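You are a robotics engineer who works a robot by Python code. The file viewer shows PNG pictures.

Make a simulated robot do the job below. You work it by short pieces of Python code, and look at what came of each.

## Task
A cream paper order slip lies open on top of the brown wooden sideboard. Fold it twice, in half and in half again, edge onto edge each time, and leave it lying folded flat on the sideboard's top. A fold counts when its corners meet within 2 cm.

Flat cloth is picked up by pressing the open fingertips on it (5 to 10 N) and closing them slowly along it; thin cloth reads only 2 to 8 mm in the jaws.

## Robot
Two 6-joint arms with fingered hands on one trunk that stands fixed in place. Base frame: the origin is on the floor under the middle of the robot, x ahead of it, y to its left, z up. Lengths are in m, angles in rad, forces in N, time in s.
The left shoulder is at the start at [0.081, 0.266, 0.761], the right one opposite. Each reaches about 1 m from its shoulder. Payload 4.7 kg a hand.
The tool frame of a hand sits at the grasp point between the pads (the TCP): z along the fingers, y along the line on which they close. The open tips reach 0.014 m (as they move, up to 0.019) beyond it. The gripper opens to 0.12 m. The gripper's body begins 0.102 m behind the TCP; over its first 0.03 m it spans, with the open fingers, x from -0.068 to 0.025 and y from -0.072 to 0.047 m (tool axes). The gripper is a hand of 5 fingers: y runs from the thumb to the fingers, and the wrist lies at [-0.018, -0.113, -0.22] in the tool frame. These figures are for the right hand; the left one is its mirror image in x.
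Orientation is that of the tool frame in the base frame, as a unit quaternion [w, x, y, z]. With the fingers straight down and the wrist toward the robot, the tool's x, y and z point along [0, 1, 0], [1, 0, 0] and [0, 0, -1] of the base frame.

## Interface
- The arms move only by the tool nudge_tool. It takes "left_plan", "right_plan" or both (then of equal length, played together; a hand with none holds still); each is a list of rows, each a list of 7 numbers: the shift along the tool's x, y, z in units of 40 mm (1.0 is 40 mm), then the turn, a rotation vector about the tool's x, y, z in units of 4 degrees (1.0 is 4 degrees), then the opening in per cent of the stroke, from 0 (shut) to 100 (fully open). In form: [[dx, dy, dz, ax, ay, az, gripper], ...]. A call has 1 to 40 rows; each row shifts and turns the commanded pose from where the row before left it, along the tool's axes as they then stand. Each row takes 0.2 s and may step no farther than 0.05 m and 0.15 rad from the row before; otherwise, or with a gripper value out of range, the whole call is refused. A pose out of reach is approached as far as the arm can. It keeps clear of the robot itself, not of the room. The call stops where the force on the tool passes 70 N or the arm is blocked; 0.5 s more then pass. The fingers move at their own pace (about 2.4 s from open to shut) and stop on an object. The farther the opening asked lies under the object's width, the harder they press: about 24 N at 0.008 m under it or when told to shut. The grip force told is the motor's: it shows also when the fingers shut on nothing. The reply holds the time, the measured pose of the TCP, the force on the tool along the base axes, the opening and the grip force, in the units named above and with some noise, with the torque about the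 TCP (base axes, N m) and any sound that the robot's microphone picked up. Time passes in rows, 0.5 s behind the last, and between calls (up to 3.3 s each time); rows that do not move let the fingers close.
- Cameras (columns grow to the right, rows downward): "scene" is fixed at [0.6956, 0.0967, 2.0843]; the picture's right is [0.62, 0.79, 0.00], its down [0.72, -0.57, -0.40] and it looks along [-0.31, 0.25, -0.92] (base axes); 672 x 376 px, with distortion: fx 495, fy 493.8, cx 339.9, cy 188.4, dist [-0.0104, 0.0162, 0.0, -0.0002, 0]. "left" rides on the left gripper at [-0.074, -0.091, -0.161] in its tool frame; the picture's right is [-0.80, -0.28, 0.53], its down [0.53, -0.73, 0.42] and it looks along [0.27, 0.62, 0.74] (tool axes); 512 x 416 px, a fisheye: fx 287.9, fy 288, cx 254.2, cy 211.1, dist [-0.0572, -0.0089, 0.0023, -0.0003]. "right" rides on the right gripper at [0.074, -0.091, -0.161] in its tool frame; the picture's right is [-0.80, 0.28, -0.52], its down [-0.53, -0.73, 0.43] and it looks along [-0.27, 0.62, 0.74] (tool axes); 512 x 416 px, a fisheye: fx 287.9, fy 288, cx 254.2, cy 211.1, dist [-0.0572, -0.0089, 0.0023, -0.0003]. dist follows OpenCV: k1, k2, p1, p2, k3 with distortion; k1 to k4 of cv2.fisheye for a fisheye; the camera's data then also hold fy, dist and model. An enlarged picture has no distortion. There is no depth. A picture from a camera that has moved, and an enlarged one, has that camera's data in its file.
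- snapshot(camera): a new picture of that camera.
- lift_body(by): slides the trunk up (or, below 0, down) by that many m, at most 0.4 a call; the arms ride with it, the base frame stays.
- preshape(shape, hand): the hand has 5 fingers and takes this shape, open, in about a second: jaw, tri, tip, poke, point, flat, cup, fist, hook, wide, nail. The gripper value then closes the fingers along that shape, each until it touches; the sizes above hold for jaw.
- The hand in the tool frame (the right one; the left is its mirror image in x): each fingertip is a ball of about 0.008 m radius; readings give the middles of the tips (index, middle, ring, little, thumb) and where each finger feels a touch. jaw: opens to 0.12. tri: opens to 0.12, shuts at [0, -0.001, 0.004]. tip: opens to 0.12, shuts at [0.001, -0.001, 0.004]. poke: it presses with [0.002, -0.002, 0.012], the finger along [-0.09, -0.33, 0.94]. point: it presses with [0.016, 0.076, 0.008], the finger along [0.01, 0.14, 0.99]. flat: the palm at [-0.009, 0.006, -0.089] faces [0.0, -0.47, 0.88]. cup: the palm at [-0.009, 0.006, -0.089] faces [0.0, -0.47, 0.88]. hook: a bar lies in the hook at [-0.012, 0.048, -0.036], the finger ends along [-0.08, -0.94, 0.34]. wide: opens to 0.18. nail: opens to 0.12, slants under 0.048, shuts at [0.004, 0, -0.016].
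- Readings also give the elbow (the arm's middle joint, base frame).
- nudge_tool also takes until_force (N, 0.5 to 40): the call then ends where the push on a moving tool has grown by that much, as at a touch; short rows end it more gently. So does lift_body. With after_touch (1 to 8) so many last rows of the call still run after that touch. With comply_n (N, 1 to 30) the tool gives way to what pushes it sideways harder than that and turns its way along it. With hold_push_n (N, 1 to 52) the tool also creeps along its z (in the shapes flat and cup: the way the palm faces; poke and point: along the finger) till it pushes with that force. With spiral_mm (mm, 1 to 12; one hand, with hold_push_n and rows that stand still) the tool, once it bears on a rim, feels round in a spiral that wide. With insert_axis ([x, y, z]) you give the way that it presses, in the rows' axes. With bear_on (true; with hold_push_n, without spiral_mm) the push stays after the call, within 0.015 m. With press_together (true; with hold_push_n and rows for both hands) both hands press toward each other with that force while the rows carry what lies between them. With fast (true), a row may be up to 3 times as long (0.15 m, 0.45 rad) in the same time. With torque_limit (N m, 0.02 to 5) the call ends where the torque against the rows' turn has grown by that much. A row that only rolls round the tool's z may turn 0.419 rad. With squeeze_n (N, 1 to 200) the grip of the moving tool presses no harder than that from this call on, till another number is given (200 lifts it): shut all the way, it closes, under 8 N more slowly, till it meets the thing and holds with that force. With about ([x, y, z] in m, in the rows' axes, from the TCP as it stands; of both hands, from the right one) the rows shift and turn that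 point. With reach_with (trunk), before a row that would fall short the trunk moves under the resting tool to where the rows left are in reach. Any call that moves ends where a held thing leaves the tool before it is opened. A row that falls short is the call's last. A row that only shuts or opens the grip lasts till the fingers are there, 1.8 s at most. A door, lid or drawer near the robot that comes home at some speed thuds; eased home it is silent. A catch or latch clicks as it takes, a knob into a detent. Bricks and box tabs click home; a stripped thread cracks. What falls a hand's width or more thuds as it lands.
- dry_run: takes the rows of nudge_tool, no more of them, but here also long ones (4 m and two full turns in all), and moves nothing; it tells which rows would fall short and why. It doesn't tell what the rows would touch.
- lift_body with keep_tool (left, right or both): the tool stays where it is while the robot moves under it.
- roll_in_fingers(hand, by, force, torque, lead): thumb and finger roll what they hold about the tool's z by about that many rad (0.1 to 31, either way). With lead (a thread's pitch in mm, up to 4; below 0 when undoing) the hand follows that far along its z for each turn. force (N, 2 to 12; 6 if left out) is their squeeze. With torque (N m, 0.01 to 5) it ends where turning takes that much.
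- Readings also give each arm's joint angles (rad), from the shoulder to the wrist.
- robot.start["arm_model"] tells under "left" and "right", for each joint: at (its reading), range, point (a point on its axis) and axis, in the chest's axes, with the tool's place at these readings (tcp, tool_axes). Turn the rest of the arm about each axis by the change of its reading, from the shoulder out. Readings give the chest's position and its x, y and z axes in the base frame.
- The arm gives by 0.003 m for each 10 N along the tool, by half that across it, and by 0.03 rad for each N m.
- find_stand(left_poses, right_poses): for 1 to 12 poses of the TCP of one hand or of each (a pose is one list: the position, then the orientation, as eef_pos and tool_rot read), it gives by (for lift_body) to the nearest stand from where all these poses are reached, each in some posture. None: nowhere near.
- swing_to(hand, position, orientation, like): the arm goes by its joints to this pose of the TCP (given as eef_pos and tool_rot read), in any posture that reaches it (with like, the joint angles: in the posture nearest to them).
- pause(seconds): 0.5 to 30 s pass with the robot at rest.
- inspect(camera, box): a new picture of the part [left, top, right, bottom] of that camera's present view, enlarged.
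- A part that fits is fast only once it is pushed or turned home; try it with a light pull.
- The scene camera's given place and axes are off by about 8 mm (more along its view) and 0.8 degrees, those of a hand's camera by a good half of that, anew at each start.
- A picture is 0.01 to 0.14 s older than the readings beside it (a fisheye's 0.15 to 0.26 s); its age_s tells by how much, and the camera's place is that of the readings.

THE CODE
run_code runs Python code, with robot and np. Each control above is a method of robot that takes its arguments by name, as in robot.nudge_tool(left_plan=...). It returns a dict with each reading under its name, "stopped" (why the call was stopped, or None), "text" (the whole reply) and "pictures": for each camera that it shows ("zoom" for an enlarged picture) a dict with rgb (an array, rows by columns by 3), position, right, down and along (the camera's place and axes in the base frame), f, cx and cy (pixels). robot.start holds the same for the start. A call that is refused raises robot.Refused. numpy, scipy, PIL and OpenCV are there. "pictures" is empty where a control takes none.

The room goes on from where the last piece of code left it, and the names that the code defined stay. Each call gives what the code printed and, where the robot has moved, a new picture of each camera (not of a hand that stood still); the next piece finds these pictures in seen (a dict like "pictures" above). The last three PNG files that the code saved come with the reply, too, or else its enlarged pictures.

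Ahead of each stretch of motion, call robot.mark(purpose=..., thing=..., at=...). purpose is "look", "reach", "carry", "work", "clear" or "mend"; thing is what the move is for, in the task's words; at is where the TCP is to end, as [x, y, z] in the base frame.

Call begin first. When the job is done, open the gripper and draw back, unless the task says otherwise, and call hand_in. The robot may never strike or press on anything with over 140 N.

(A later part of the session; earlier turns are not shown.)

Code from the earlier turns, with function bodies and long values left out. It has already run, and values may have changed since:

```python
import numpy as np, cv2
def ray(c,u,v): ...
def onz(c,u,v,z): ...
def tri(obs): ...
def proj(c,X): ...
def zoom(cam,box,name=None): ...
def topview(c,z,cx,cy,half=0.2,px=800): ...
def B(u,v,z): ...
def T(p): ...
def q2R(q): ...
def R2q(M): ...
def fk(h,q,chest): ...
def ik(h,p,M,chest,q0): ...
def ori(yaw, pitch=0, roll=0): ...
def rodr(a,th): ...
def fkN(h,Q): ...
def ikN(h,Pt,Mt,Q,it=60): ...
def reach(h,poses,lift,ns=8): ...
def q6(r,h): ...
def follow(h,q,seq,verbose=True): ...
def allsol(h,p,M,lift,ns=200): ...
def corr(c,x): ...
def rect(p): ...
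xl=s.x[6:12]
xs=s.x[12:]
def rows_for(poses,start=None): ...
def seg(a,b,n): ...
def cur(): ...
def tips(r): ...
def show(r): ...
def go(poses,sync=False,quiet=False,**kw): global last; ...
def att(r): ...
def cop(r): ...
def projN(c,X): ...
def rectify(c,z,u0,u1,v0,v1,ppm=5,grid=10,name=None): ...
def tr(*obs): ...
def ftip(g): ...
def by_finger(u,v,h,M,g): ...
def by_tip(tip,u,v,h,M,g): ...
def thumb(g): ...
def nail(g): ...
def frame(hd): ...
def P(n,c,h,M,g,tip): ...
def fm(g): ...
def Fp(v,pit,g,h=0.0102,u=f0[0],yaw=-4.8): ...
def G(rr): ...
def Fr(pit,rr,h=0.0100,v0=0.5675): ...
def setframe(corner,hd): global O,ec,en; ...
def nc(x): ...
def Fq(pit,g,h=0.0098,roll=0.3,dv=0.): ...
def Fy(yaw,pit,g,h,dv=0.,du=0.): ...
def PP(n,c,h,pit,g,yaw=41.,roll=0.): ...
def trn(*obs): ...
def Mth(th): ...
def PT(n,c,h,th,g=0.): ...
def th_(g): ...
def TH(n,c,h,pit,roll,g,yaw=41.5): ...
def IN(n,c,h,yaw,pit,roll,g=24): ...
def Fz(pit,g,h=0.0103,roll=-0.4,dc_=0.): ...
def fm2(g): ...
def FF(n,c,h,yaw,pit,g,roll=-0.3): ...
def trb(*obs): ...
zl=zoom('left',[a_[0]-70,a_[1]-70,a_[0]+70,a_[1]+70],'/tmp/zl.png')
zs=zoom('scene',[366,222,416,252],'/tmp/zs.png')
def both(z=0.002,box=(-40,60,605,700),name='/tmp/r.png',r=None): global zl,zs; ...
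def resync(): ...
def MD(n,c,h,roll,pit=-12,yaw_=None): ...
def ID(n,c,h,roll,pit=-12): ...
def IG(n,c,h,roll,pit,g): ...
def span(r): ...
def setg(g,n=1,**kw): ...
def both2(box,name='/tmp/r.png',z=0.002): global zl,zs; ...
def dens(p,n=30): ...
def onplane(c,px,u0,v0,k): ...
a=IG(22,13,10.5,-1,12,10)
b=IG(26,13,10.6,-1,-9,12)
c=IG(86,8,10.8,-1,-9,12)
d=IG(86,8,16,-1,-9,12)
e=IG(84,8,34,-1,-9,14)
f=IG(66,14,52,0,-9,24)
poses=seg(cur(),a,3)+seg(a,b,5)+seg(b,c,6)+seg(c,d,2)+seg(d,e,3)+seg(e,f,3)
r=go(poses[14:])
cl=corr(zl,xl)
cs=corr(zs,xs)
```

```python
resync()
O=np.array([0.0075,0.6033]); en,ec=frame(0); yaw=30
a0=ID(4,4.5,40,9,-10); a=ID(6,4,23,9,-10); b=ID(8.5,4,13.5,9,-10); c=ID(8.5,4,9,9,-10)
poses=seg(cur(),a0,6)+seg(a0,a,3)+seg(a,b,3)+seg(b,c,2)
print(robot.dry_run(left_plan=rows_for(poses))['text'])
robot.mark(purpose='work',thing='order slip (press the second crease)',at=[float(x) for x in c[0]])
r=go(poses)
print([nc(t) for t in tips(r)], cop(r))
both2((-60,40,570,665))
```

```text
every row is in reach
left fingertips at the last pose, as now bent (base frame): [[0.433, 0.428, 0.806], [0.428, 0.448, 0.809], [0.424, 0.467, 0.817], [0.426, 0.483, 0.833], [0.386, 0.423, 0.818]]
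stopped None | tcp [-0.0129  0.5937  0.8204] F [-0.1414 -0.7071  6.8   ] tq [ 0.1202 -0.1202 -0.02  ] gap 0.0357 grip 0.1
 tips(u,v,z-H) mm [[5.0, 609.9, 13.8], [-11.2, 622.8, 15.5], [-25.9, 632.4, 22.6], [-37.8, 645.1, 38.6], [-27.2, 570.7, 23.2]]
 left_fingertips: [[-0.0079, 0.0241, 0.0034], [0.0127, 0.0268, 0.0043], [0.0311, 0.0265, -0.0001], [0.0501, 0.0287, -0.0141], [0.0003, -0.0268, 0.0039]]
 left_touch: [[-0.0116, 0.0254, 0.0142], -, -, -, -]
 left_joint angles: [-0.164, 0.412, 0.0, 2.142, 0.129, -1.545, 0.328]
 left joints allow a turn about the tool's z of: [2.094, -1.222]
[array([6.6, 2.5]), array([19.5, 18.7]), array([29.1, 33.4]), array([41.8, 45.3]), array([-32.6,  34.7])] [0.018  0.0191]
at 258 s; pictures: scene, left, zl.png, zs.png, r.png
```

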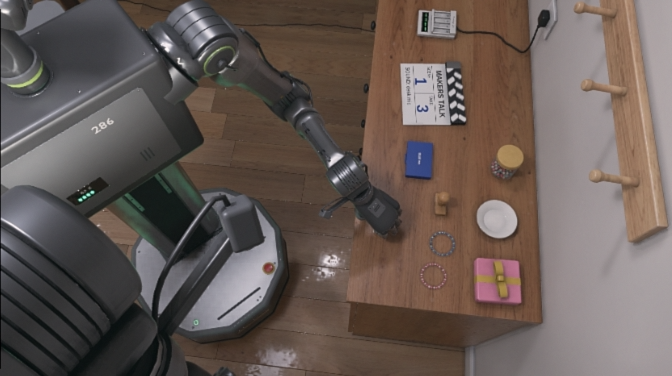

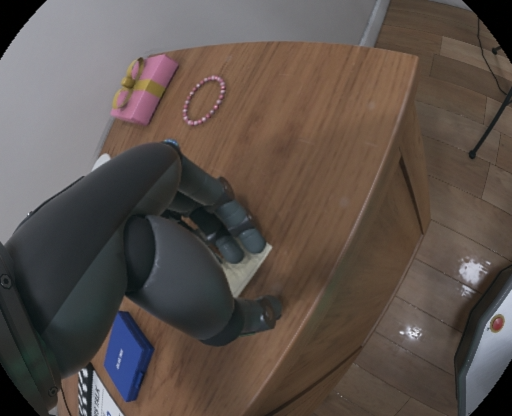

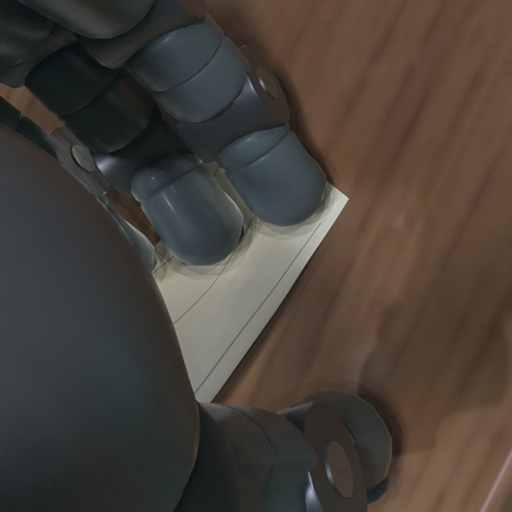

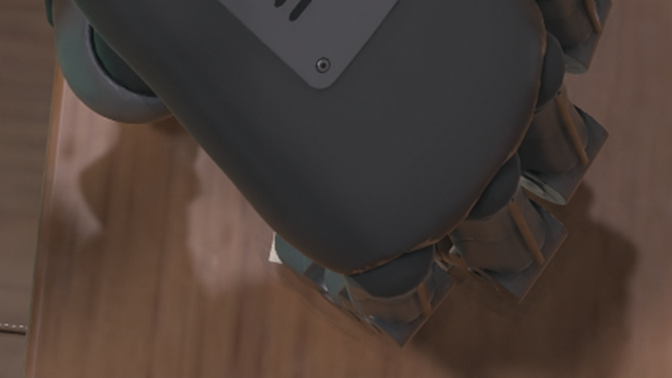

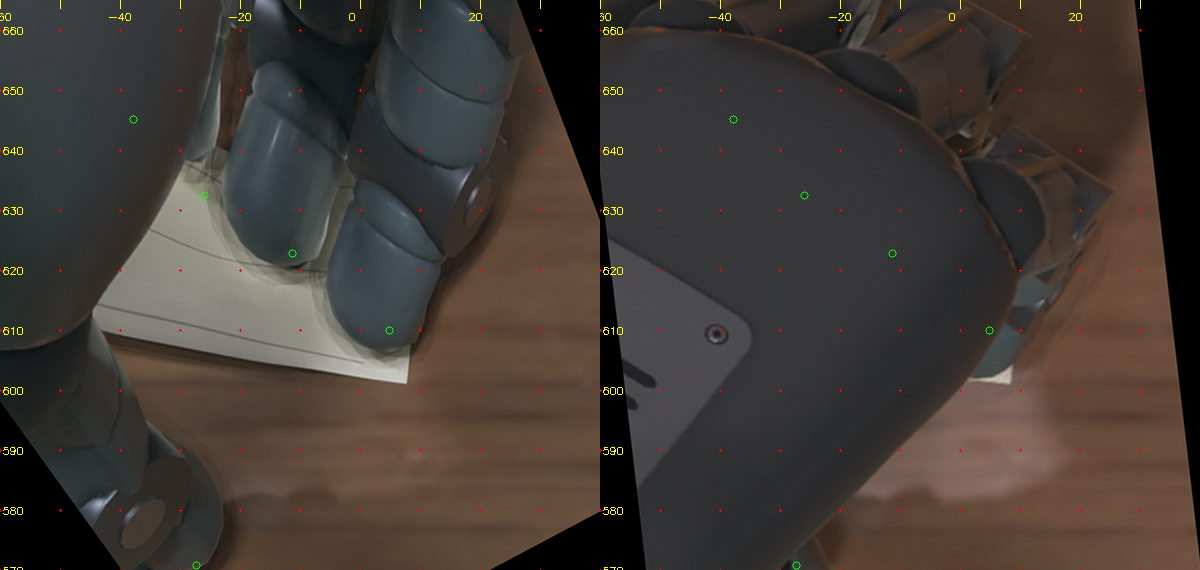

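```python
d=ID(8.3,5,-3.5,7,-6)
poses=seg(cur(),d,4)+[d]*5
robot.mark(purpose='work',thing='order slip (press the second crease)',at=[float(x) for x in cur()[0]])
r=go(poses)
print([nc(t) for t in tips(r)], cop(r))
both2((-60,40,570,665),name='/tmp/r0.png')
e=ID(8.5,4.5,14,7,-6); f=ID(6,5,32,6,-7); yaw=22; g_=ID(-2,18,50,0,-8)
r=go(seg(cur(),e,5)+seg(e,f,4)+seg(f,g_,3))
print([nc(t) for t in tips(r)])
both2((-60,40,570,665))
```

```text
stopped None | tcp [-0.0134  0.5933  0.8161] F [-7.6368 -0.9899 34.3   ] tq [ 0.4879 -0.4879  0.06  ] gap 0.0344 grip 0.0
 tips(u,v,z-H) mm [[3.7, 610.1, 11.2], [-11.3, 622.8, 13.5], [-26.5, 631.9, 20.0], [-39.7, 643.5, 36.0], [-27.8, 570.4, 16.1]]
 left_mean force: [-3.36, 4.03, 32.47]
 left_fingertips: [[-0.0068, 0.0236, 0.0045], [0.0127, 0.0268, 0.0043], [0.0311, 0.0265, -0.0001], [0.0501, 0.0287, -0.0141], [0.0003, -0.0268, 0.0039]]
 left_touch: [[-0.0119, 0.0235, 0.0142], -, -, -, -]
 left_joint angles: [-0.225, 0.412, 0.0, 2.149, 0.115, -1.391, 0.358]
 left joints allow a turn about the tool's z of: [2.094, -1.396]
[array([6.8, 3.8]), array([19.5, 18.8]), array([28.6, 34. ]), array([40.2, 47.2]), array([-32.9,  35.3])] [0.0173 0.0148]
stopped None | tcp [-0.0245  0.5809  0.857 ] F [-0.      0.2828 -0.9   ] tq [-0.0141 -0.      0.01  ] gap 0.0349 grip 0.0
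 tips(u,v,z-H) mm [[-9.0, 601.4, 50.1], [-26.4, 609.7, 50.8], [-43.3, 617.0, 55.2], [-59.3, 628.1, 68.7], [-35.1, 556.0, 59.0]]
 left_fingertips: [[-0.0066, 0.0259, 0.0052], [0.0127, 0.0268, 0.0043], [0.0311, 0.0265, -0.0001], [0.0501, 0.0287, -0.0141], [0.0003, -0.0268, 0.0039]]
 left_joint angles: [-0.229, 0.55, 0.0, 2.264, 0.271, -1.543, 0.642]
 left joints allow a turn about the tool's z of: [2.269, -0.698]
[array([-1.9, 16.5]), array([ 6.4, 33.9]), array([13.7, 50.8]), array([24.8, 66.8]), array([-47.3,  42.6])]
at 264 s; pictures: scene, left, zl.png, zs.png, r.png
```

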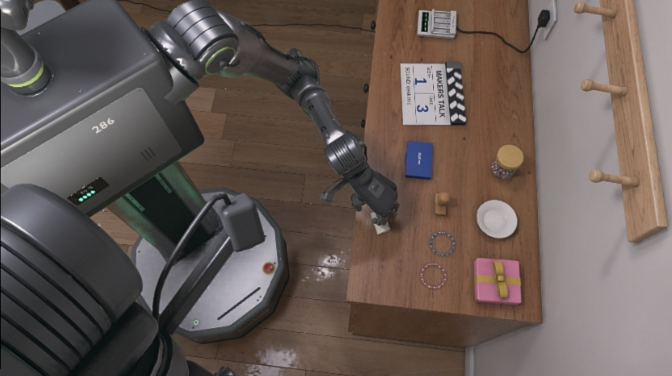

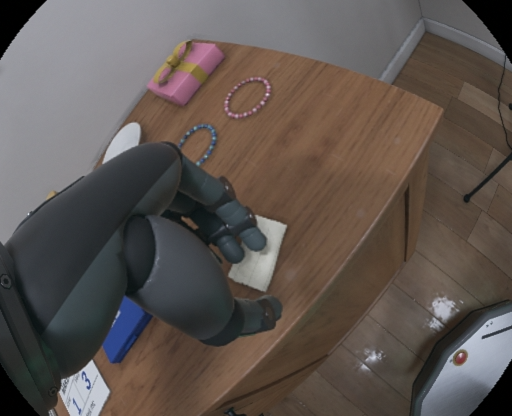

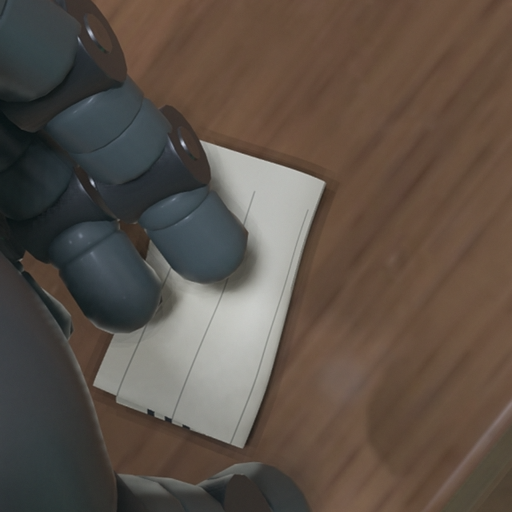

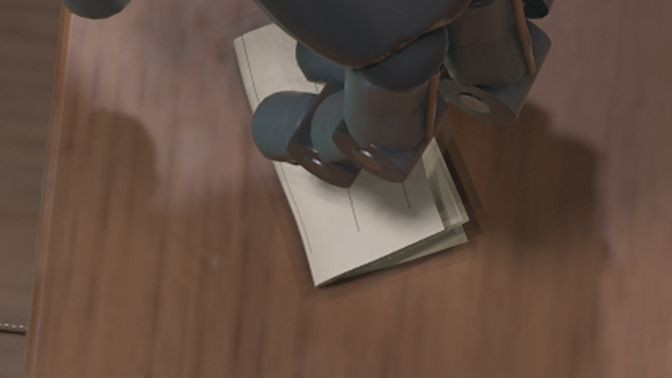

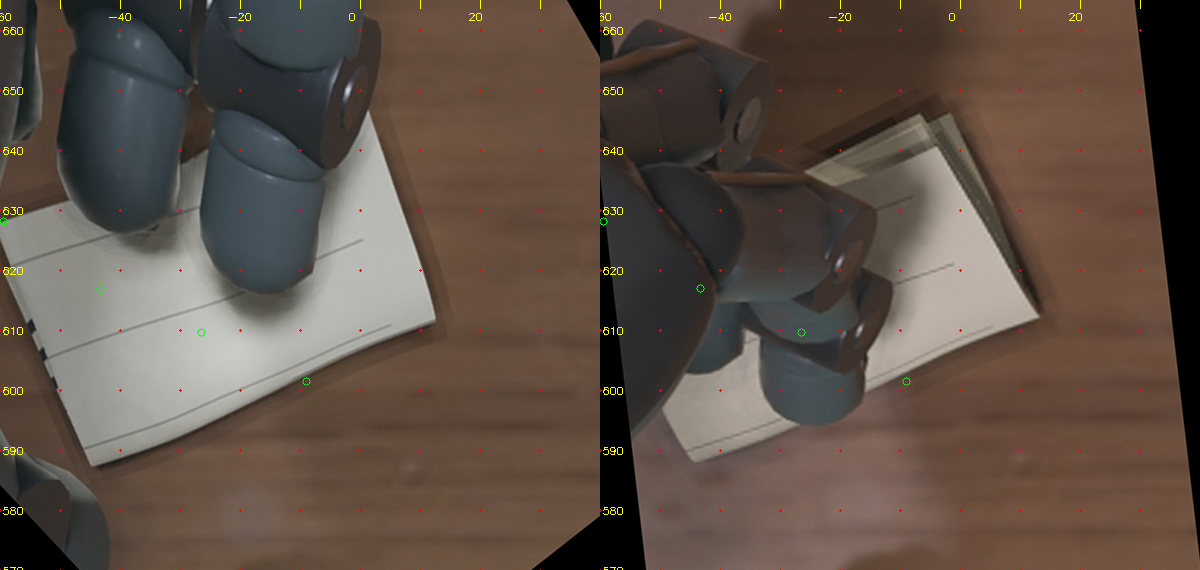

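```python
cl=corr(zl,xl); cs=corr(zs,xs)
O=np.array([0.013,0.612]); en,ec=frame(-22.5)
for nm,pa,pb in [('crease',(325,183),(315,286)),('creaseL',(244,447),(234,39)),('l1',(307,210),(311,252)),('l2',(254,191),(358,231))]:
    x,e_=trb((cl,*pa),(cs,*pb)); print(nm,x,e_,nc(x/1000))
z3=zoom('scene',[372,222,396,239],'/tmp/a.png')
z2=zoom('left',[220,205,295,298],'/tmp/b.png')
```

```text
crease [ 12.4 612.5  -0. ] 0.2 [0.7 0.4]
creaseL [-45.3 588.3  -0.5] 0.2 [ 0.4 62.9]
l1 [  5.1 610.8   2. ] 0.2 [1.9 7.8]
l2 [  1.1 620.8   9.3] 0.2 [12.7  7.6]
at 264 s; pictures: a.png, b.png
```

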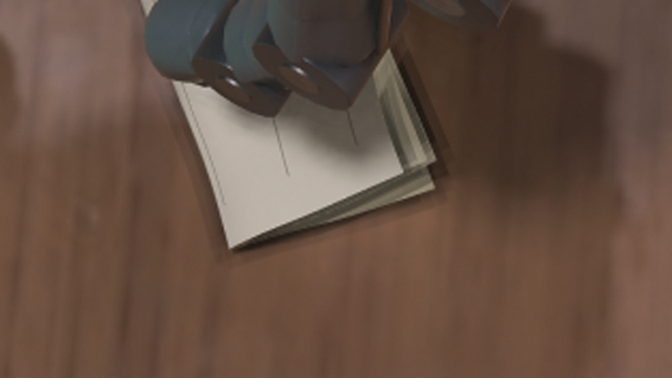

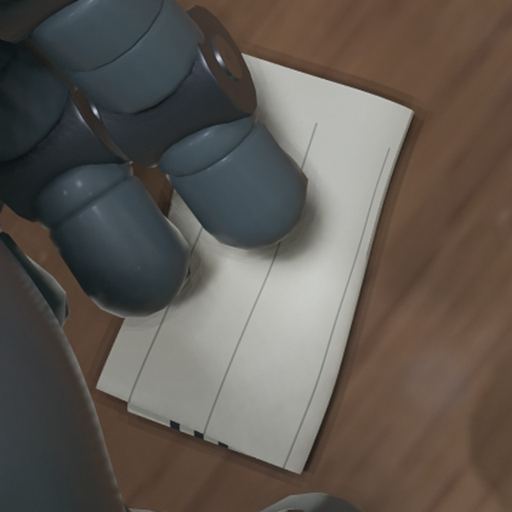

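```python
resync()
O=np.array([0.0127,0.6123]); en,ec=frame(-22.5); yaw=8.5
a0=ID(3.5,13,40,3,-11); a=ID(5.5,13,22,3,-11); b=ID(8,12.5,14,3,-11); c=ID(8,12.5,10.8,3,-11)
O=np.array([0.012,0.622]); en,ec=frame(6); yaw=37
d=ID(8,12.5,10.8,3,-11)
poses=seg(cur(),a0,3)+seg(a0,a,3)+seg(a,b,3)+seg(b,c,2)+seg(c,d,6)
print(robot.dry_run(left_plan=rows_for(poses))['text'])
robot.mark(purpose='work',thing='order slip (press the second crease)',at=[float(x) for x in d[0]])
r=go(poses)
print([nc(t) for t in tips(r)], cop(r))
both2((-60,40,590,685))
```

```text
every row is in reach
left fingertips at the last pose, as now bent (base frame): [[0.445, 0.446, 0.807], [0.444, 0.466, 0.807], [0.442, 0.485, 0.813], [0.445, 0.503, 0.828], [0.393, 0.446, 0.818]]
stopped None | tcp [-0.0216  0.6149  0.8192] F [-0.1414 -1.6971  7.2   ] tq [ 0.0778 -0.1202  0.01  ] gap 0.035 grip 0.0
 tips(u,v,z-H) mm [[-1.8, 630.4, 10.9], [-16.4, 643.1, 12.5], [-30.4, 654.7, 17.7], [-41.9, 669.7, 32.0], [-38.4, 593.7, 22.5]]
 left_fingertips: [[-0.0066, 0.0259, 0.0052], [0.0127, 0.0268, 0.0043], [0.0311, 0.0265, -0.0001], [0.0501, 0.0287, -0.0141], [0.0003, -0.0268, 0.0039]]
 left_joint angles: [-0.168, 0.581, 0.0, 2.072, 0.403, -1.414, 0.333]
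 left joints allow a turn about the tool's z of: [1.92, -1.222]
[array([ 7. , 14.6]), array([18. , 30.4]), array([28.1, 45.6]), array([41.8, 58.6]), array([-33.4,  47.2])] [0.017  0.0141]
at 268 s; pictures: scene, left, zl.png, zs.png, r.png
```

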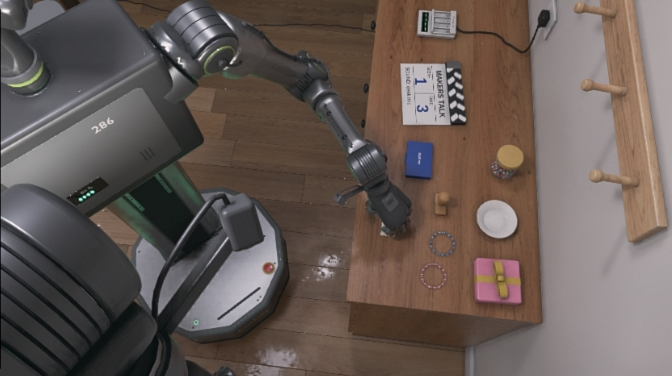

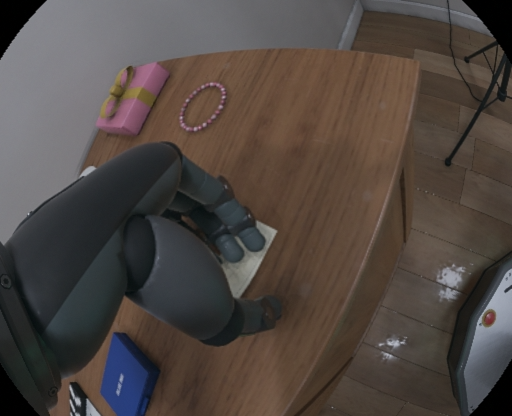

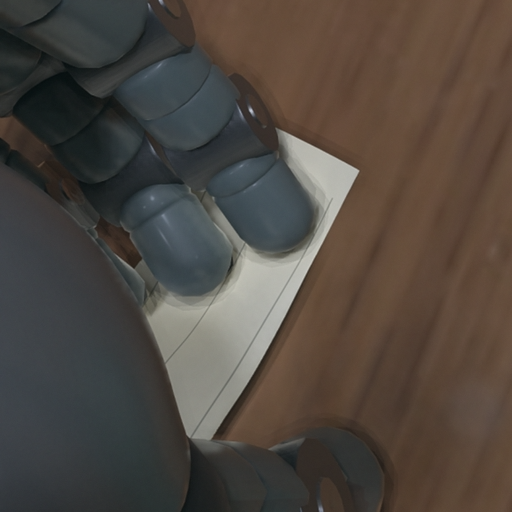

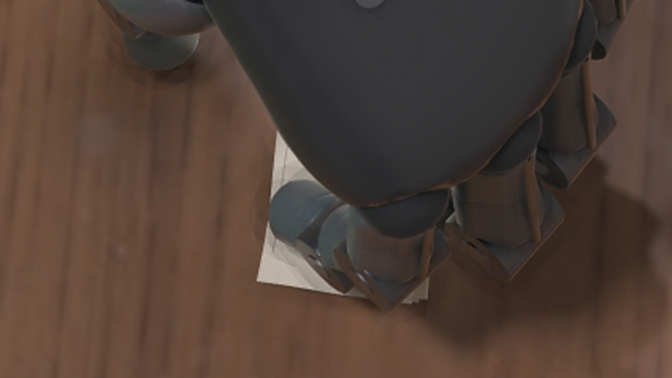

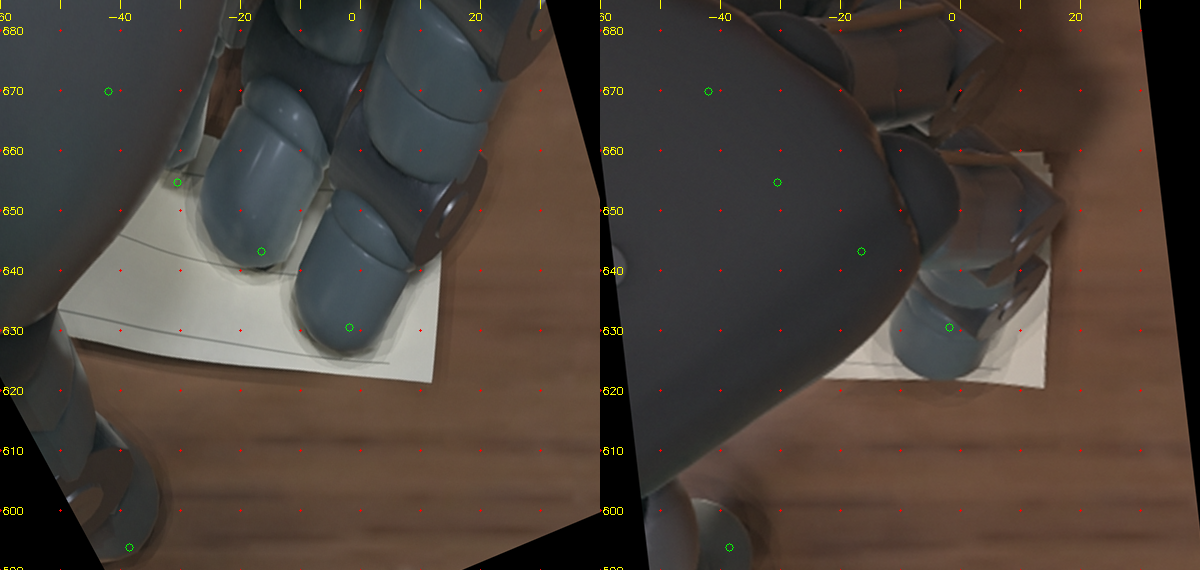

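```python
d=ID(8.2,11.8,-3,8,-8)
robot.mark(purpose='work',thing='order slip (press the second crease)',at=[float(x) for x in cur()[0]])
r=go(seg(cur(),d,4)+[d]*5)
print([nc(t) for t in tips(r)], cop(r))
e=ID(8.2,12,13,6,-8); e2=ID(8.2,12,18,6,-8); f=ID(6,13,34,5,-8); yaw=5; g_=ID(-3,20,50,0,-10)
r=go(seg(cur(),e,5)+seg(e,e2,3)+seg(e2,f,3)+seg(f,g_,5))
print([nc(t) for t in tips(r)])
both2((-60,40,590,685))
```

```text
stopped None | tcp [-0.0177  0.6168  0.8167] F [-8.6974  0.3536 37.2   ] tq [ 0.4313 -0.5445  0.06  ] gap 0.0346 grip 0.1
 tips(u,v,z-H) mm [[-0.1, 630.3, 11.5], [-12.3, 645.8, 13.2], [-26.0, 656.8, 20.0], [-37.1, 670.2, 36.1], [-34.8, 595.8, 17.8]]
 left_mean force: [-3.62, 4.83, 34.43]
 left_fingertips: [[-0.0065, 0.0221, 0.004], [0.0127, 0.0268, 0.0043], [0.0311, 0.0265, -0.0001], [0.0501, 0.0287, -0.0141], [0.0003, -0.0268, 0.0039]]
 left_touch: [[-0.0114, 0.0215, 0.0139], -, -, -, -]
 left_joint angles: [-0.188, 0.501, 0.0, 2.094, 0.239, -1.375, 0.271]
 left joints allow a turn about the tool's z of: [1.92, -1.571]
[array([ 7. , 12.9]), array([21.1, 26.6]), array([30.6, 41.5]), array([42.8, 53.9]), array([-31. ,  43.8])] [0.0182 0.0122]
stopped None | tcp [-0.0182  0.5968  0.8556] F [-1.3435 -0.495   0.2   ] tq [ 0.0071 -0.0071  0.01  ] gap 0.0363 grip 0.0
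 tips(u,v,z-H) mm [[-8.5, 621.7, 47.8], [-28.4, 623.5, 48.6], [-46.7, 625.8, 52.9], [-65.2, 632.2, 66.3], [-21.1, 569.9, 58.5]]
 left_fingertips: [[-0.0073, 0.0271, 0.0051], [0.0127, 0.0268, 0.0043], [0.0311, 0.0265, -0.0001], [0.0501, 0.0287, -0.0141], [0.0003, -0.0268, 0.0039]]
 left_joint angles: [-0.148, 0.501, 0.0, 2.224, 0.168, -1.709, 0.864]
 left joints allow a turn about the tool's z of: [2.618, -0.349]
[array([-2.4, 20.3]), array([-2.7, 40.3]), array([-2.4, 58.8]), array([ 2.1, 77.8]), array([-55.3,  27.5])]
at 274 s; pictures: scene, left, zl.png, zs.png, r.png
```

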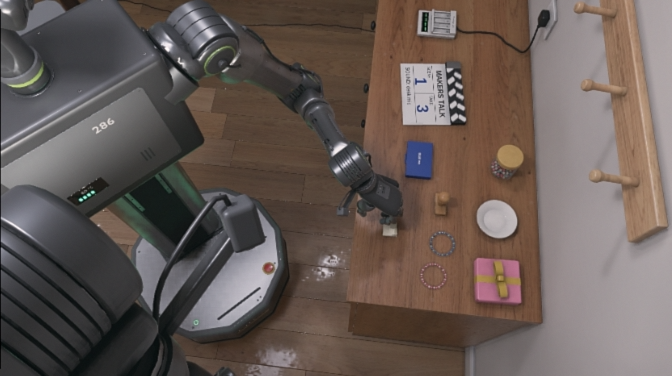

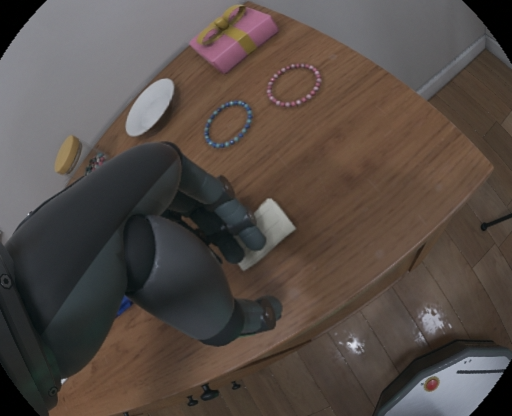

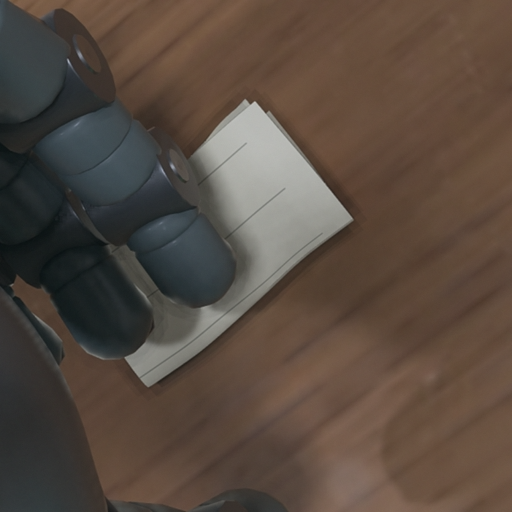

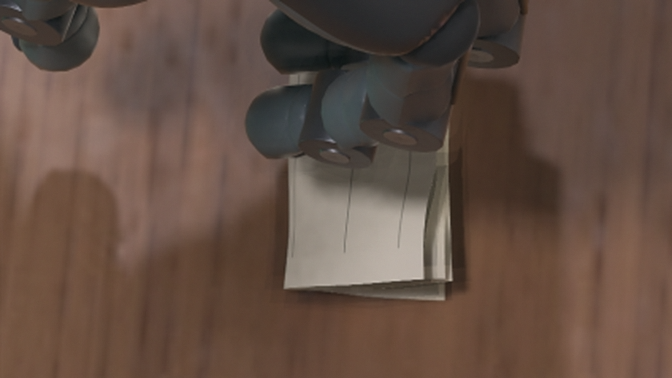

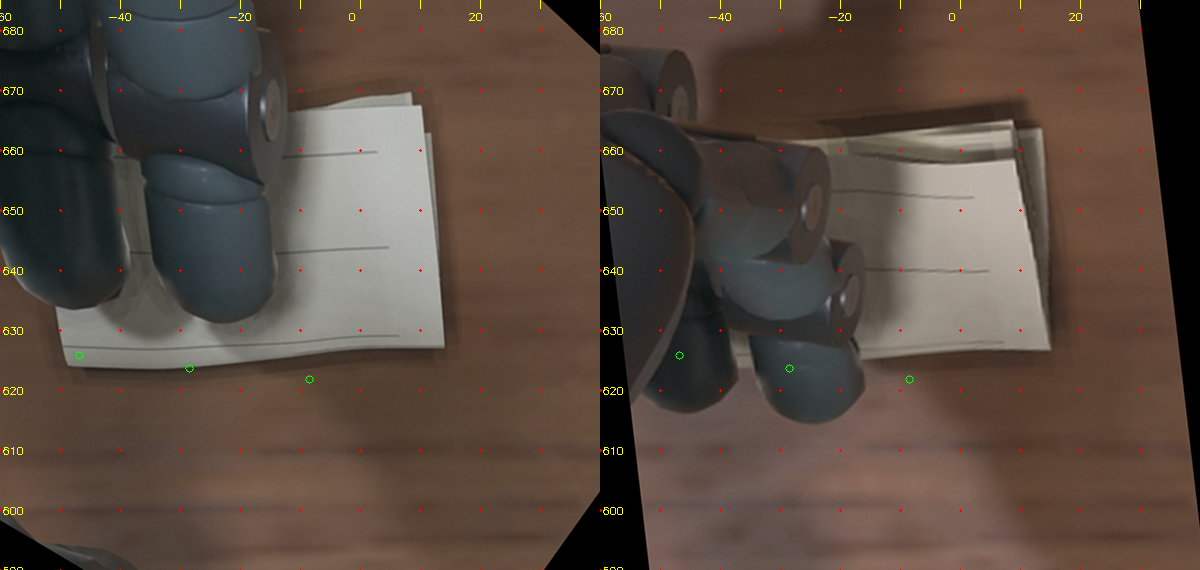

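```python
cl=corr(zl,xl); cs=corr(zs,xs)
O=np.array([0.0145,0.6268]); en,ec=frame(-2.5)
for nm,pa,pb in [('crease',(354,220),(284,289)),('L1',(269,111),(445,300)),('L3',(246,99),(452,281)),('L4',(255,101),(423,279)),('l1',(322,233),(292,257)),('l2',(285,188),(344,252)),('l3',(246,143),(399,247))]:
    x,e_=trb((cl,*pa),(cs,*pb)); print(nm,x,e_,nc(x/1000))
z3=zoom('scene',[380,226,401,240],'/tmp/a.png')
z2=zoom('left',[255,193,305,243],'/tmp/b.png')
```

```text
crease [ 14.3 627.2   0.8] 0.5 [0.4 0.2]
L1 [ 11.8 664.4  -1.4] 0.7 [37.7  1.1]
L3 [ 10.5 664.7   9.2] 0.7 [38.   2.3]
L4 [ 13.6 657.5  18.1] 0.7 [30.7 -0.4]
l1 [  7.1 628.3   3.2] 0.6 [1.8 7.3]
l2 [  6.8 639.6  10. ] 0.5 [13.1  7.1]
l3 [  6.1 651.6  16. ] 0.6 [25.1  7.3]
at 274 s; pictures: a.png, b.png
```

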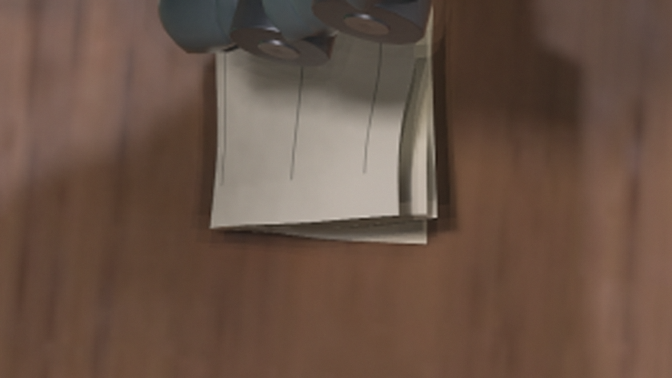

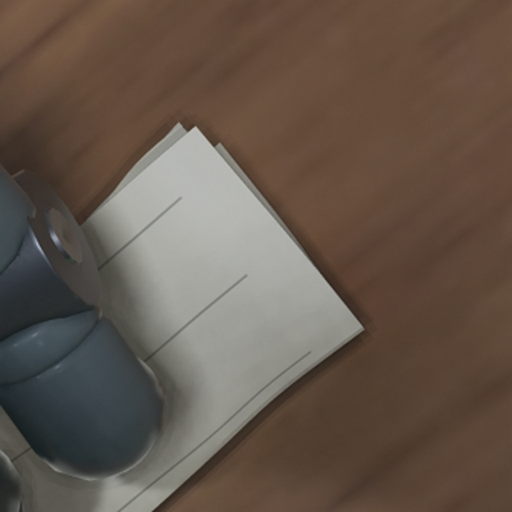

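```python
resync()
O=np.array([0.0143,0.6269]); en,ec=frame(-3); yaw=-3
def FM(n,c,h,roll,pit=-5,g=38): return P(n/1000,c/1000,h/1000,ori(yaw,pit,roll),float(g),np.array([0.003,0.0006*g+0.008,0.0045]))
a0=FM(2.5,32,34,1); a=FM(4,32,20,1); b=FM(7.3,32,13.8,1); c=FM(7.5,32,10.5,1)
poses=seg(cur(),a0,3)+seg(a0,a,2)+seg(a,b,3)+seg(b,c,2)
print(robot.dry_run(left_plan=rows_for(poses))['text'])
robot.mark(purpose='work',thing='order slip (press the second crease)',at=[float(x) for x in c[0]])
r=go(poses)
print([nc(t) for t in tips(r)], cop(r))
both2((-60,40,590,685))
```

```text
every row is in reach
left fingertips at the last pose, as now bent (base frame): [[0.439, 0.45, 0.808], [0.424, 0.464, 0.808], [0.41, 0.477, 0.813], [0.399, 0.491, 0.828], [0.397, 0.415, 0.814]]
stopped None | tcp [-0.0142  0.6029  0.819 ] F [ 0.2828 -0.1414  6.1   ] tq [0.198 0.    0.02 ] gap 0.0454 grip 0.1
 tips(u,v,z-H) mm [[-9.1, 633.5, 13.1], [-29.1, 633.9, 14.3], [-47.2, 632.6, 18.7], [-65.4, 635.7, 33.8], [-14.0, 570.4, 20.4]]
 left_fingertips: [[-0.0065, 0.0309, 0.0052], [0.0134, 0.032, 0.0041], [0.0316, 0.0312, 0.0], [0.0499, 0.0337, -0.0151], [0.0012, -0.0324, 0.0034]]
 left_joint angles: [-0.169, 0.339, 0.0, 2.142, -0.099, -1.611, 0.869]
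 left joints allow a turn about the tool's z of: [2.793, -0.698]
[array([ 7.8, 23.1]), array([ 9.2, 42.9]), array([ 8.9, 61.1]), array([12.9, 79.1]), array([-55. ,  31.2])] [-0.0006  0.0328]
at 277 s; pictures: scene, left, zl.png, zs.png, r.png
```

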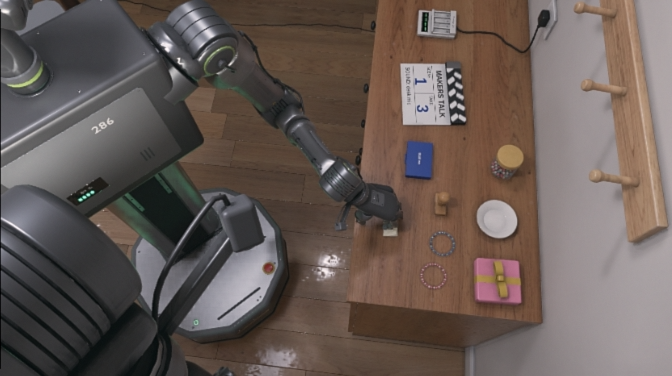

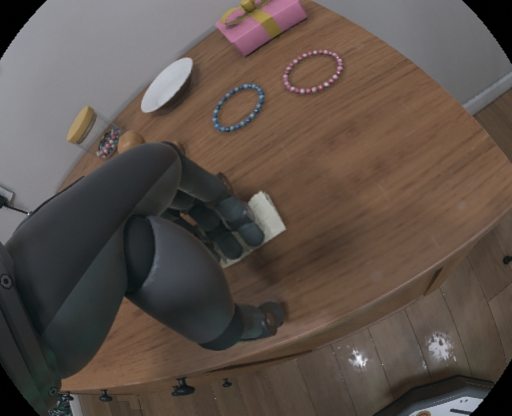

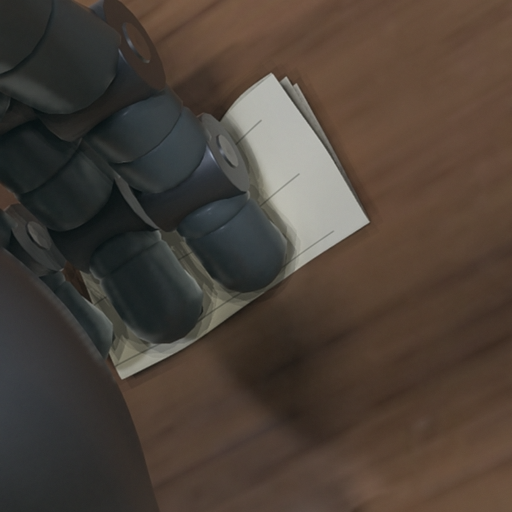

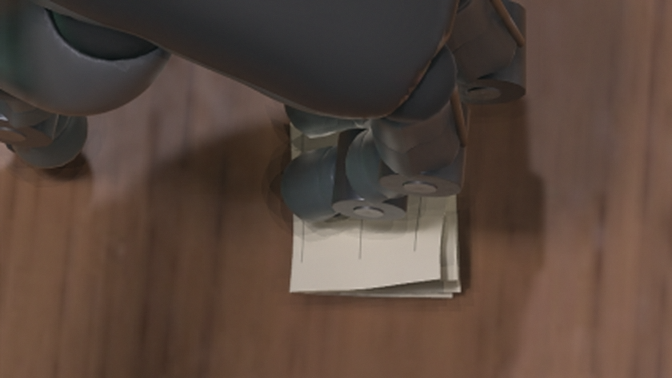

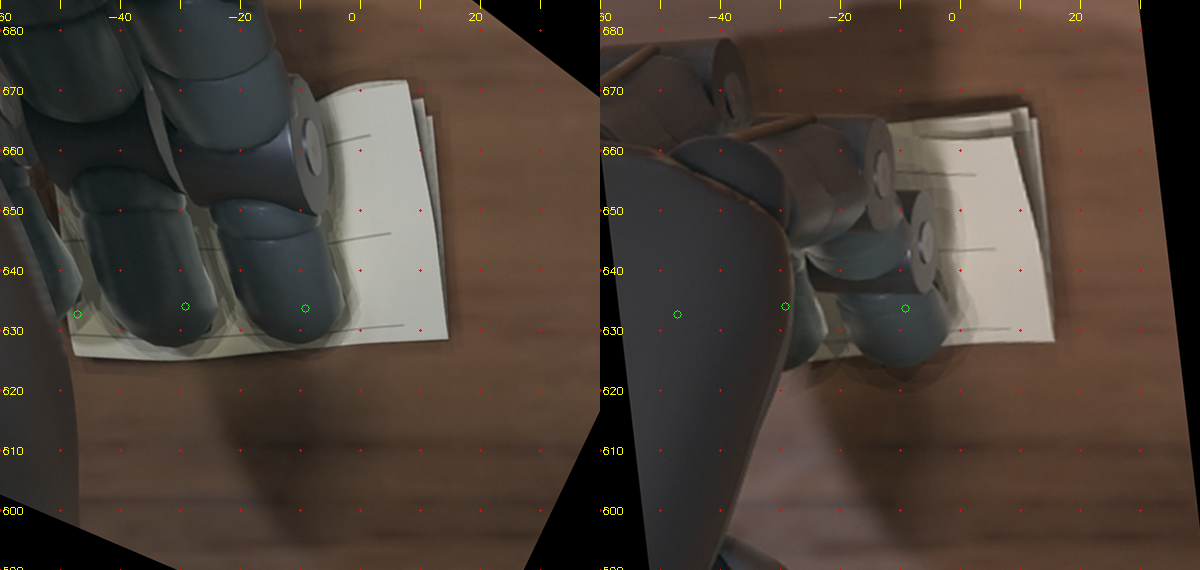

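```python
d=FM(8,32,-3,5,-7); e=FM(8,33.5,-3,-5,-7)
robot.mark(purpose='work',thing='order slip (press the second crease)',at=[float(x) for x in cur()[0]])
r=go(seg(cur(),d,4)+[d]*3+seg(d,e,4)+[e]*3)
print([nc(t) for t in tips(r)], cop(r))
both2((-60,40,590,685),name='/tmp/r0.png')
f=FM(8,33,12.5,-1,-6); f2=FM(7,33,18,0,-6); f3=FM(5,33,34,0,-7); g_=FM(-4,30,50,0,-9)
r=go(seg(cur(),f,5)+seg(f,f2,3)+seg(f2,f3,3)+seg(f3,g_,3))
print([nc(t) for t in tips(r)])
both2((-60,40,590,685))
```

```text
stopped None | tcp [-0.0132  0.6044  0.8172] F [-0.0707 -0.2121 27.8   ] tq [ 0.7849  0.3182 -0.09  ] gap 0.0474 grip 0.0
 tips(u,v,z-H) mm [[-8.4, 638.0, 12.4], [-27.8, 633.3, 11.1], [-48.0, 634.5, 14.3], [-65.8, 636.5, 26.9], [-12.6, 571.8, 18.6]]
 left_mean force: [-2.03, 0.05, 27.95]
 left_fingertips: [[-0.006, 0.0339, 0.0043], [0.0137, 0.0302, 0.0043], [0.0334, 0.032, -0.0008], [0.0499, 0.0337, -0.0151], [0.0012, -0.0324, 0.0034]]
 left_touch: [-, [0.0188, 0.0287, 0.0136], -, -, -]
 left_joint angles: [-0.206, 0.4, 0.0, 2.138, 0.002, -1.511, 0.97]
 left joints allow a turn about the tool's z of: [2.967, -0.698]
[array([12.3, 22.1]), array([ 8.6, 41.7]), array([10.9, 61.8]), array([13.8, 79.4]), array([-53.6,  29.8])] [-0.0106  0.0288]
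stopped None | tcp [-0.0124  0.5918  0.8566] F [-0.2828  0.     -0.4   ] tq [-0.0141 -0.0283 -0.03  ] gap 0.0455 grip 0.0
 tips(u,v,z-H) mm [[-7.2, 622.4, 48.7], [-26.5, 620.9, 48.7], [-46.0, 621.1, 53.1], [-64.0, 624.9, 68.3], [-11.9, 559.2, 60.3]]
 left_fingertips: [[-0.0067, 0.0315, 0.0051], [0.0126, 0.031, 0.0051], [0.0321, 0.0315, 0.0006], [0.0499, 0.0337, -0.0151], [0.0012, -0.0324, 0.0034]]
 left_joint angles: [-0.131, 0.417, 0.0, 2.239, 0.031, -1.784, 0.932]
 left joints allow a turn about the tool's z of: [2.793, -0.349]
[array([-3.4, 21.7]), array([-3.8, 41. ]), array([-2.6, 60.5]), array([ 2.1, 78.3]), array([-66.2,  29.7])]
at 283 s; pictures: scene, left, zl.png, zs.png, r.png
```

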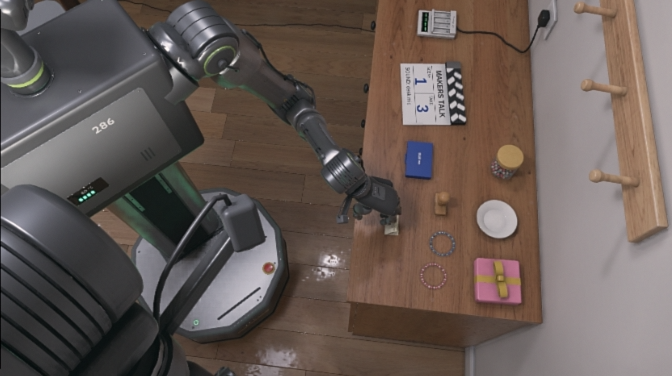

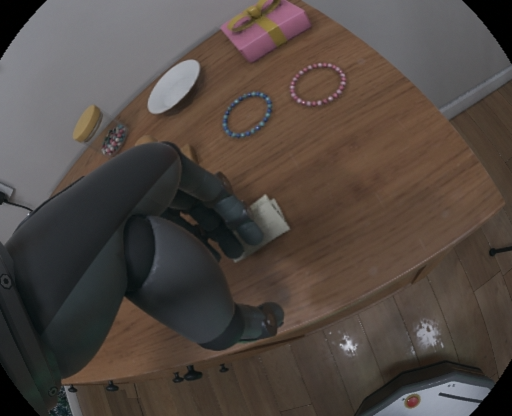

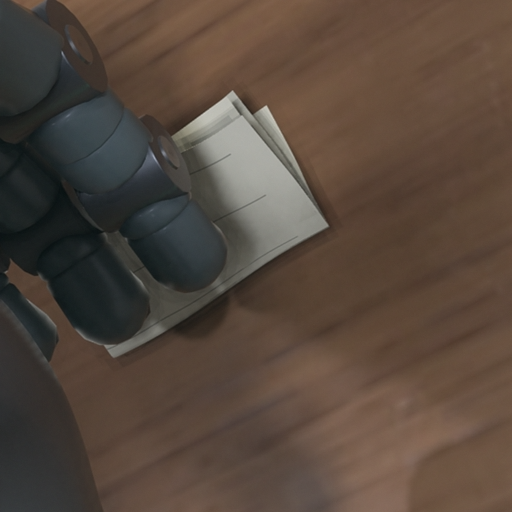

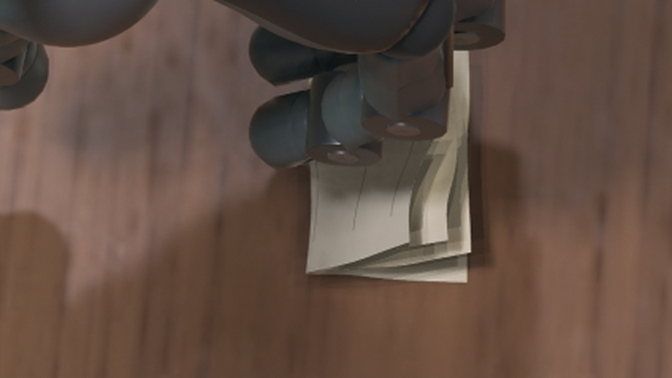

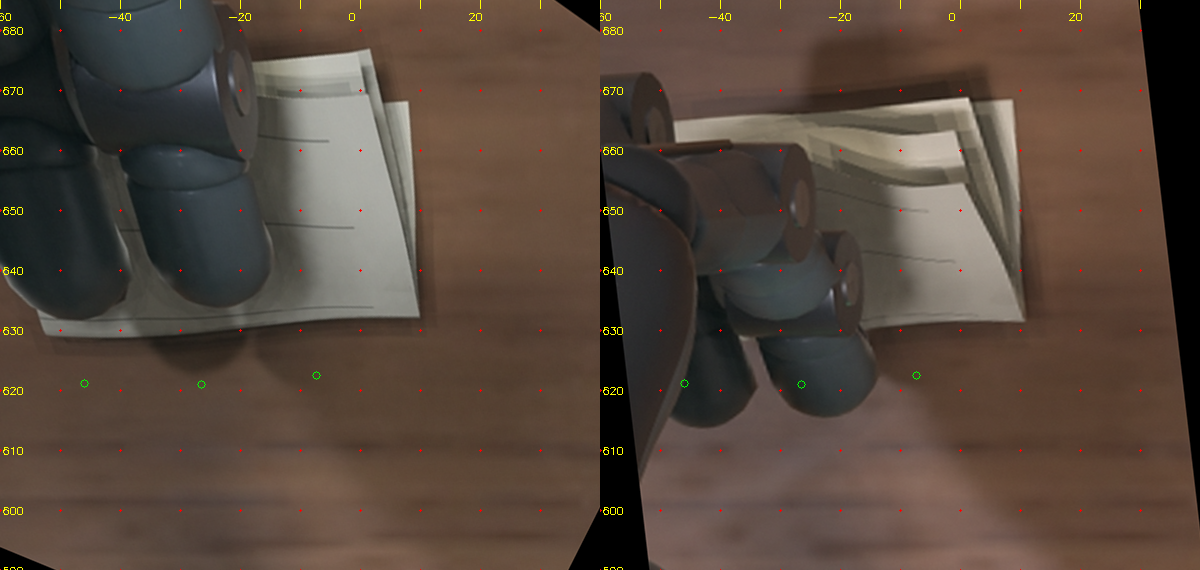

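View /tmp/r0.png

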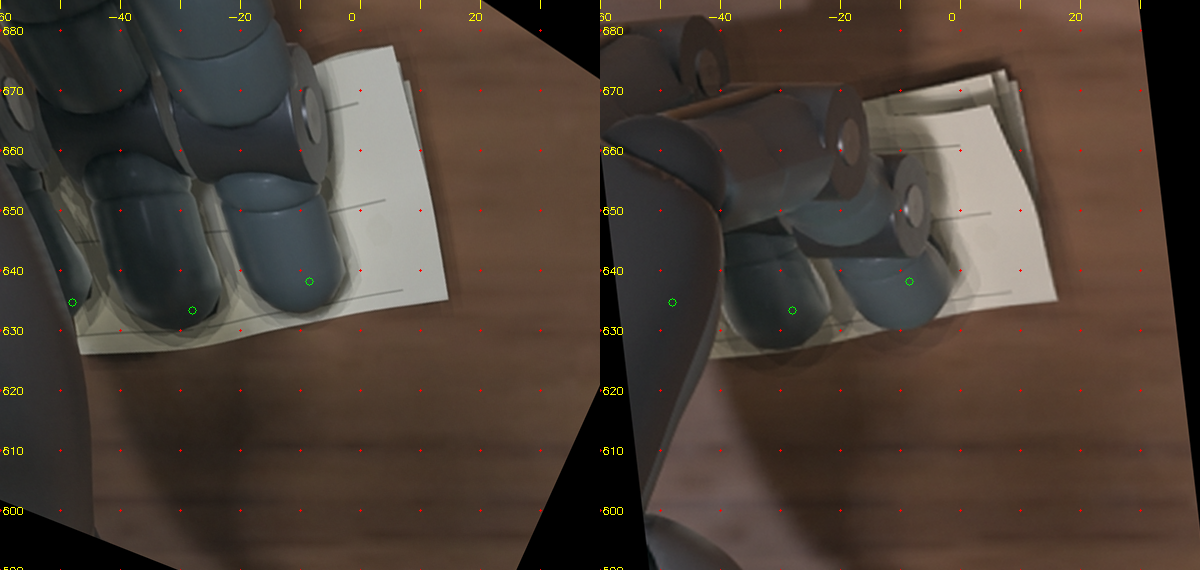

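```python
cl=corr(zl,xl); cs=corr(zs,xs)
O=np.array([0.0103,0.6318]); en,ec=frame(-2.5)
for nm,pa,pb in [('crease',(328,226),(306,274)),('L1',(267,106),(468,282)),('L2',(233,91),(471,252)),('L3',(226,97),(447,241)),('L4',(242,115),(408,243)),('l1',(297,237),(313,240)),('l2',(266,195),(354,229)),('l3',(230,154),(391,215))]:
    x,e_=trb((cl,*pa),(cs,*pb)); print(nm,x,e_,nc(x/1000))
z3=zoom('scene',[381,224,403,239],'/tmp/a.png')
z2=zoom('left',[248,190,298,240],'/tmp/b.png')
```

```text
crease [ 10.5 631.8   2.6] 0.7 [-0.  -0.2]
L1 [  7.6 669.1  -0.4] 0.2 [37.4  1.1]
L2 [  5.7 667.9  15.7] 0.2 [36.3  3. ]
L3 [  6.5 661.5  25.2] 0.5 [29.8  2.5]
L4 [  9.7 652.4  30.1] 0.5 [20.6 -0.3]
l1 [  3.  632.5   4.2] 0.4 [1.  7.3]
l2 [  2.6 641.1  13.7] 0.2 [9.6 7.3]
l3 [  2.1 648.4  25.2] 0.3 [16.9  7.5]
at 283 s; pictures: a.png, b.png
```

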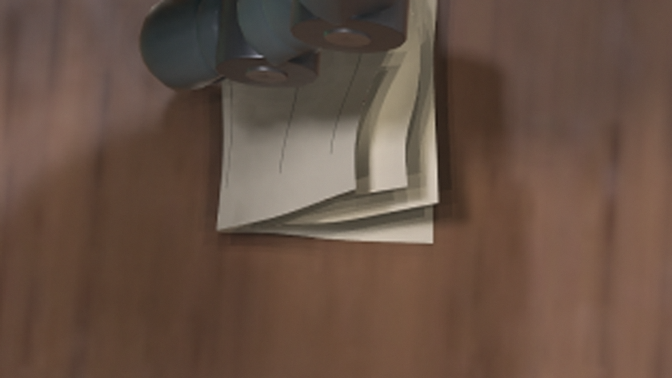

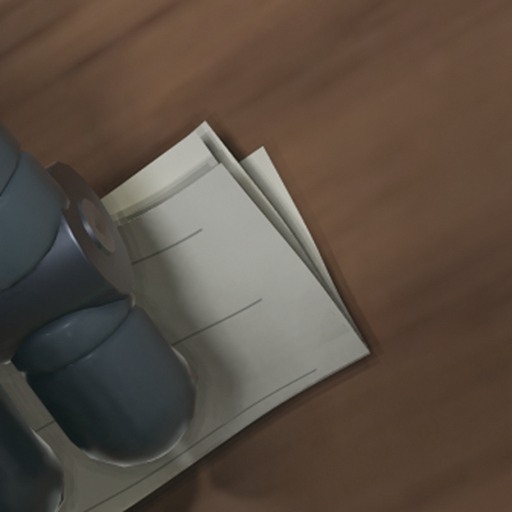

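```python
resync()
O=np.array([0.0103,0.6318]); en,ec=frame(-2.5); yaw=-2.5
a0=IG(10,10,48,-1,-8,22); a=IG(15,10,34,-1,-8,14); a2=IG(21,10,25,-1,-8,14); b=IG(25,10,15,-1,-8,14); c=IG(25.5,10,11.3,-1,-8,14)
poses=seg(cur(),a0,2)+seg(a0,a,3)+seg(a,a2,3)+seg(a2,b,3)+seg(b,c,2)
O=np.array([0.004,0.556]); en,ec=frame(0); yaw=0
d=IG(25.5,10,11.0,-1,-8,14)
poses+=seg(c,d,8)+[d]
print(robot.dry_run(left_plan=rows_for(poses))['text'])
robot.mark(purpose='mend',thing='order slip (curl the raised flap back down)',at=[float(x) for x in d[0]])
r=go(poses)
print([nc(t) for t in tips(r)],cop(r),span(r))
both2((-60,40,520,615))
```

```text
every row is in reach
left fingertips at the last pose, as now bent (base frame): [[0.418, 0.425, 0.807], [0.403, 0.439, 0.807], [0.391, 0.453, 0.811], [0.381, 0.469, 0.825], [0.367, 0.386, 0.817]]
stopped None | tcp [-0.0108  0.5652  0.8179] F [ 0.4243 -0.1414  0.2   ] tq [0.0212 0.0071 0.    ] gap 0.0167 grip 0.0
 tips(u,v,z-H) mm [[-3.7, 581.3, 12.5], [-23.6, 581.0, 11.7], [-42.2, 582.1, 17.2], [-60.7, 587.7, 29.7], [-10.6, 548.2, 18.2]]
 left_fingertips: [[-0.0069, 0.0171, 0.0051], [0.013, 0.0168, 0.0056], [0.0315, 0.0169, -0.0004], [0.0498, 0.0205, -0.0139], [-0.0002, -0.0166, 0.0042]]
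 left_joint angles: [-0.218, 0.311, 0.0, 2.204, -0.047, -1.623, 0.838]
 left joints allow a turn about the tool's z of: [2.793, -0.698]
[array([25.3,  7.7]), array([25. , 27.6]), array([26.1, 46.2]), array([31.7, 64.7]), array([-7.8, 14.6])] [-0.0651  0.116 ] (np.float64(33.7), np.float64(33.4))
at 288 s; pictures: scene, left, zl.png, zs.png, r.png
```

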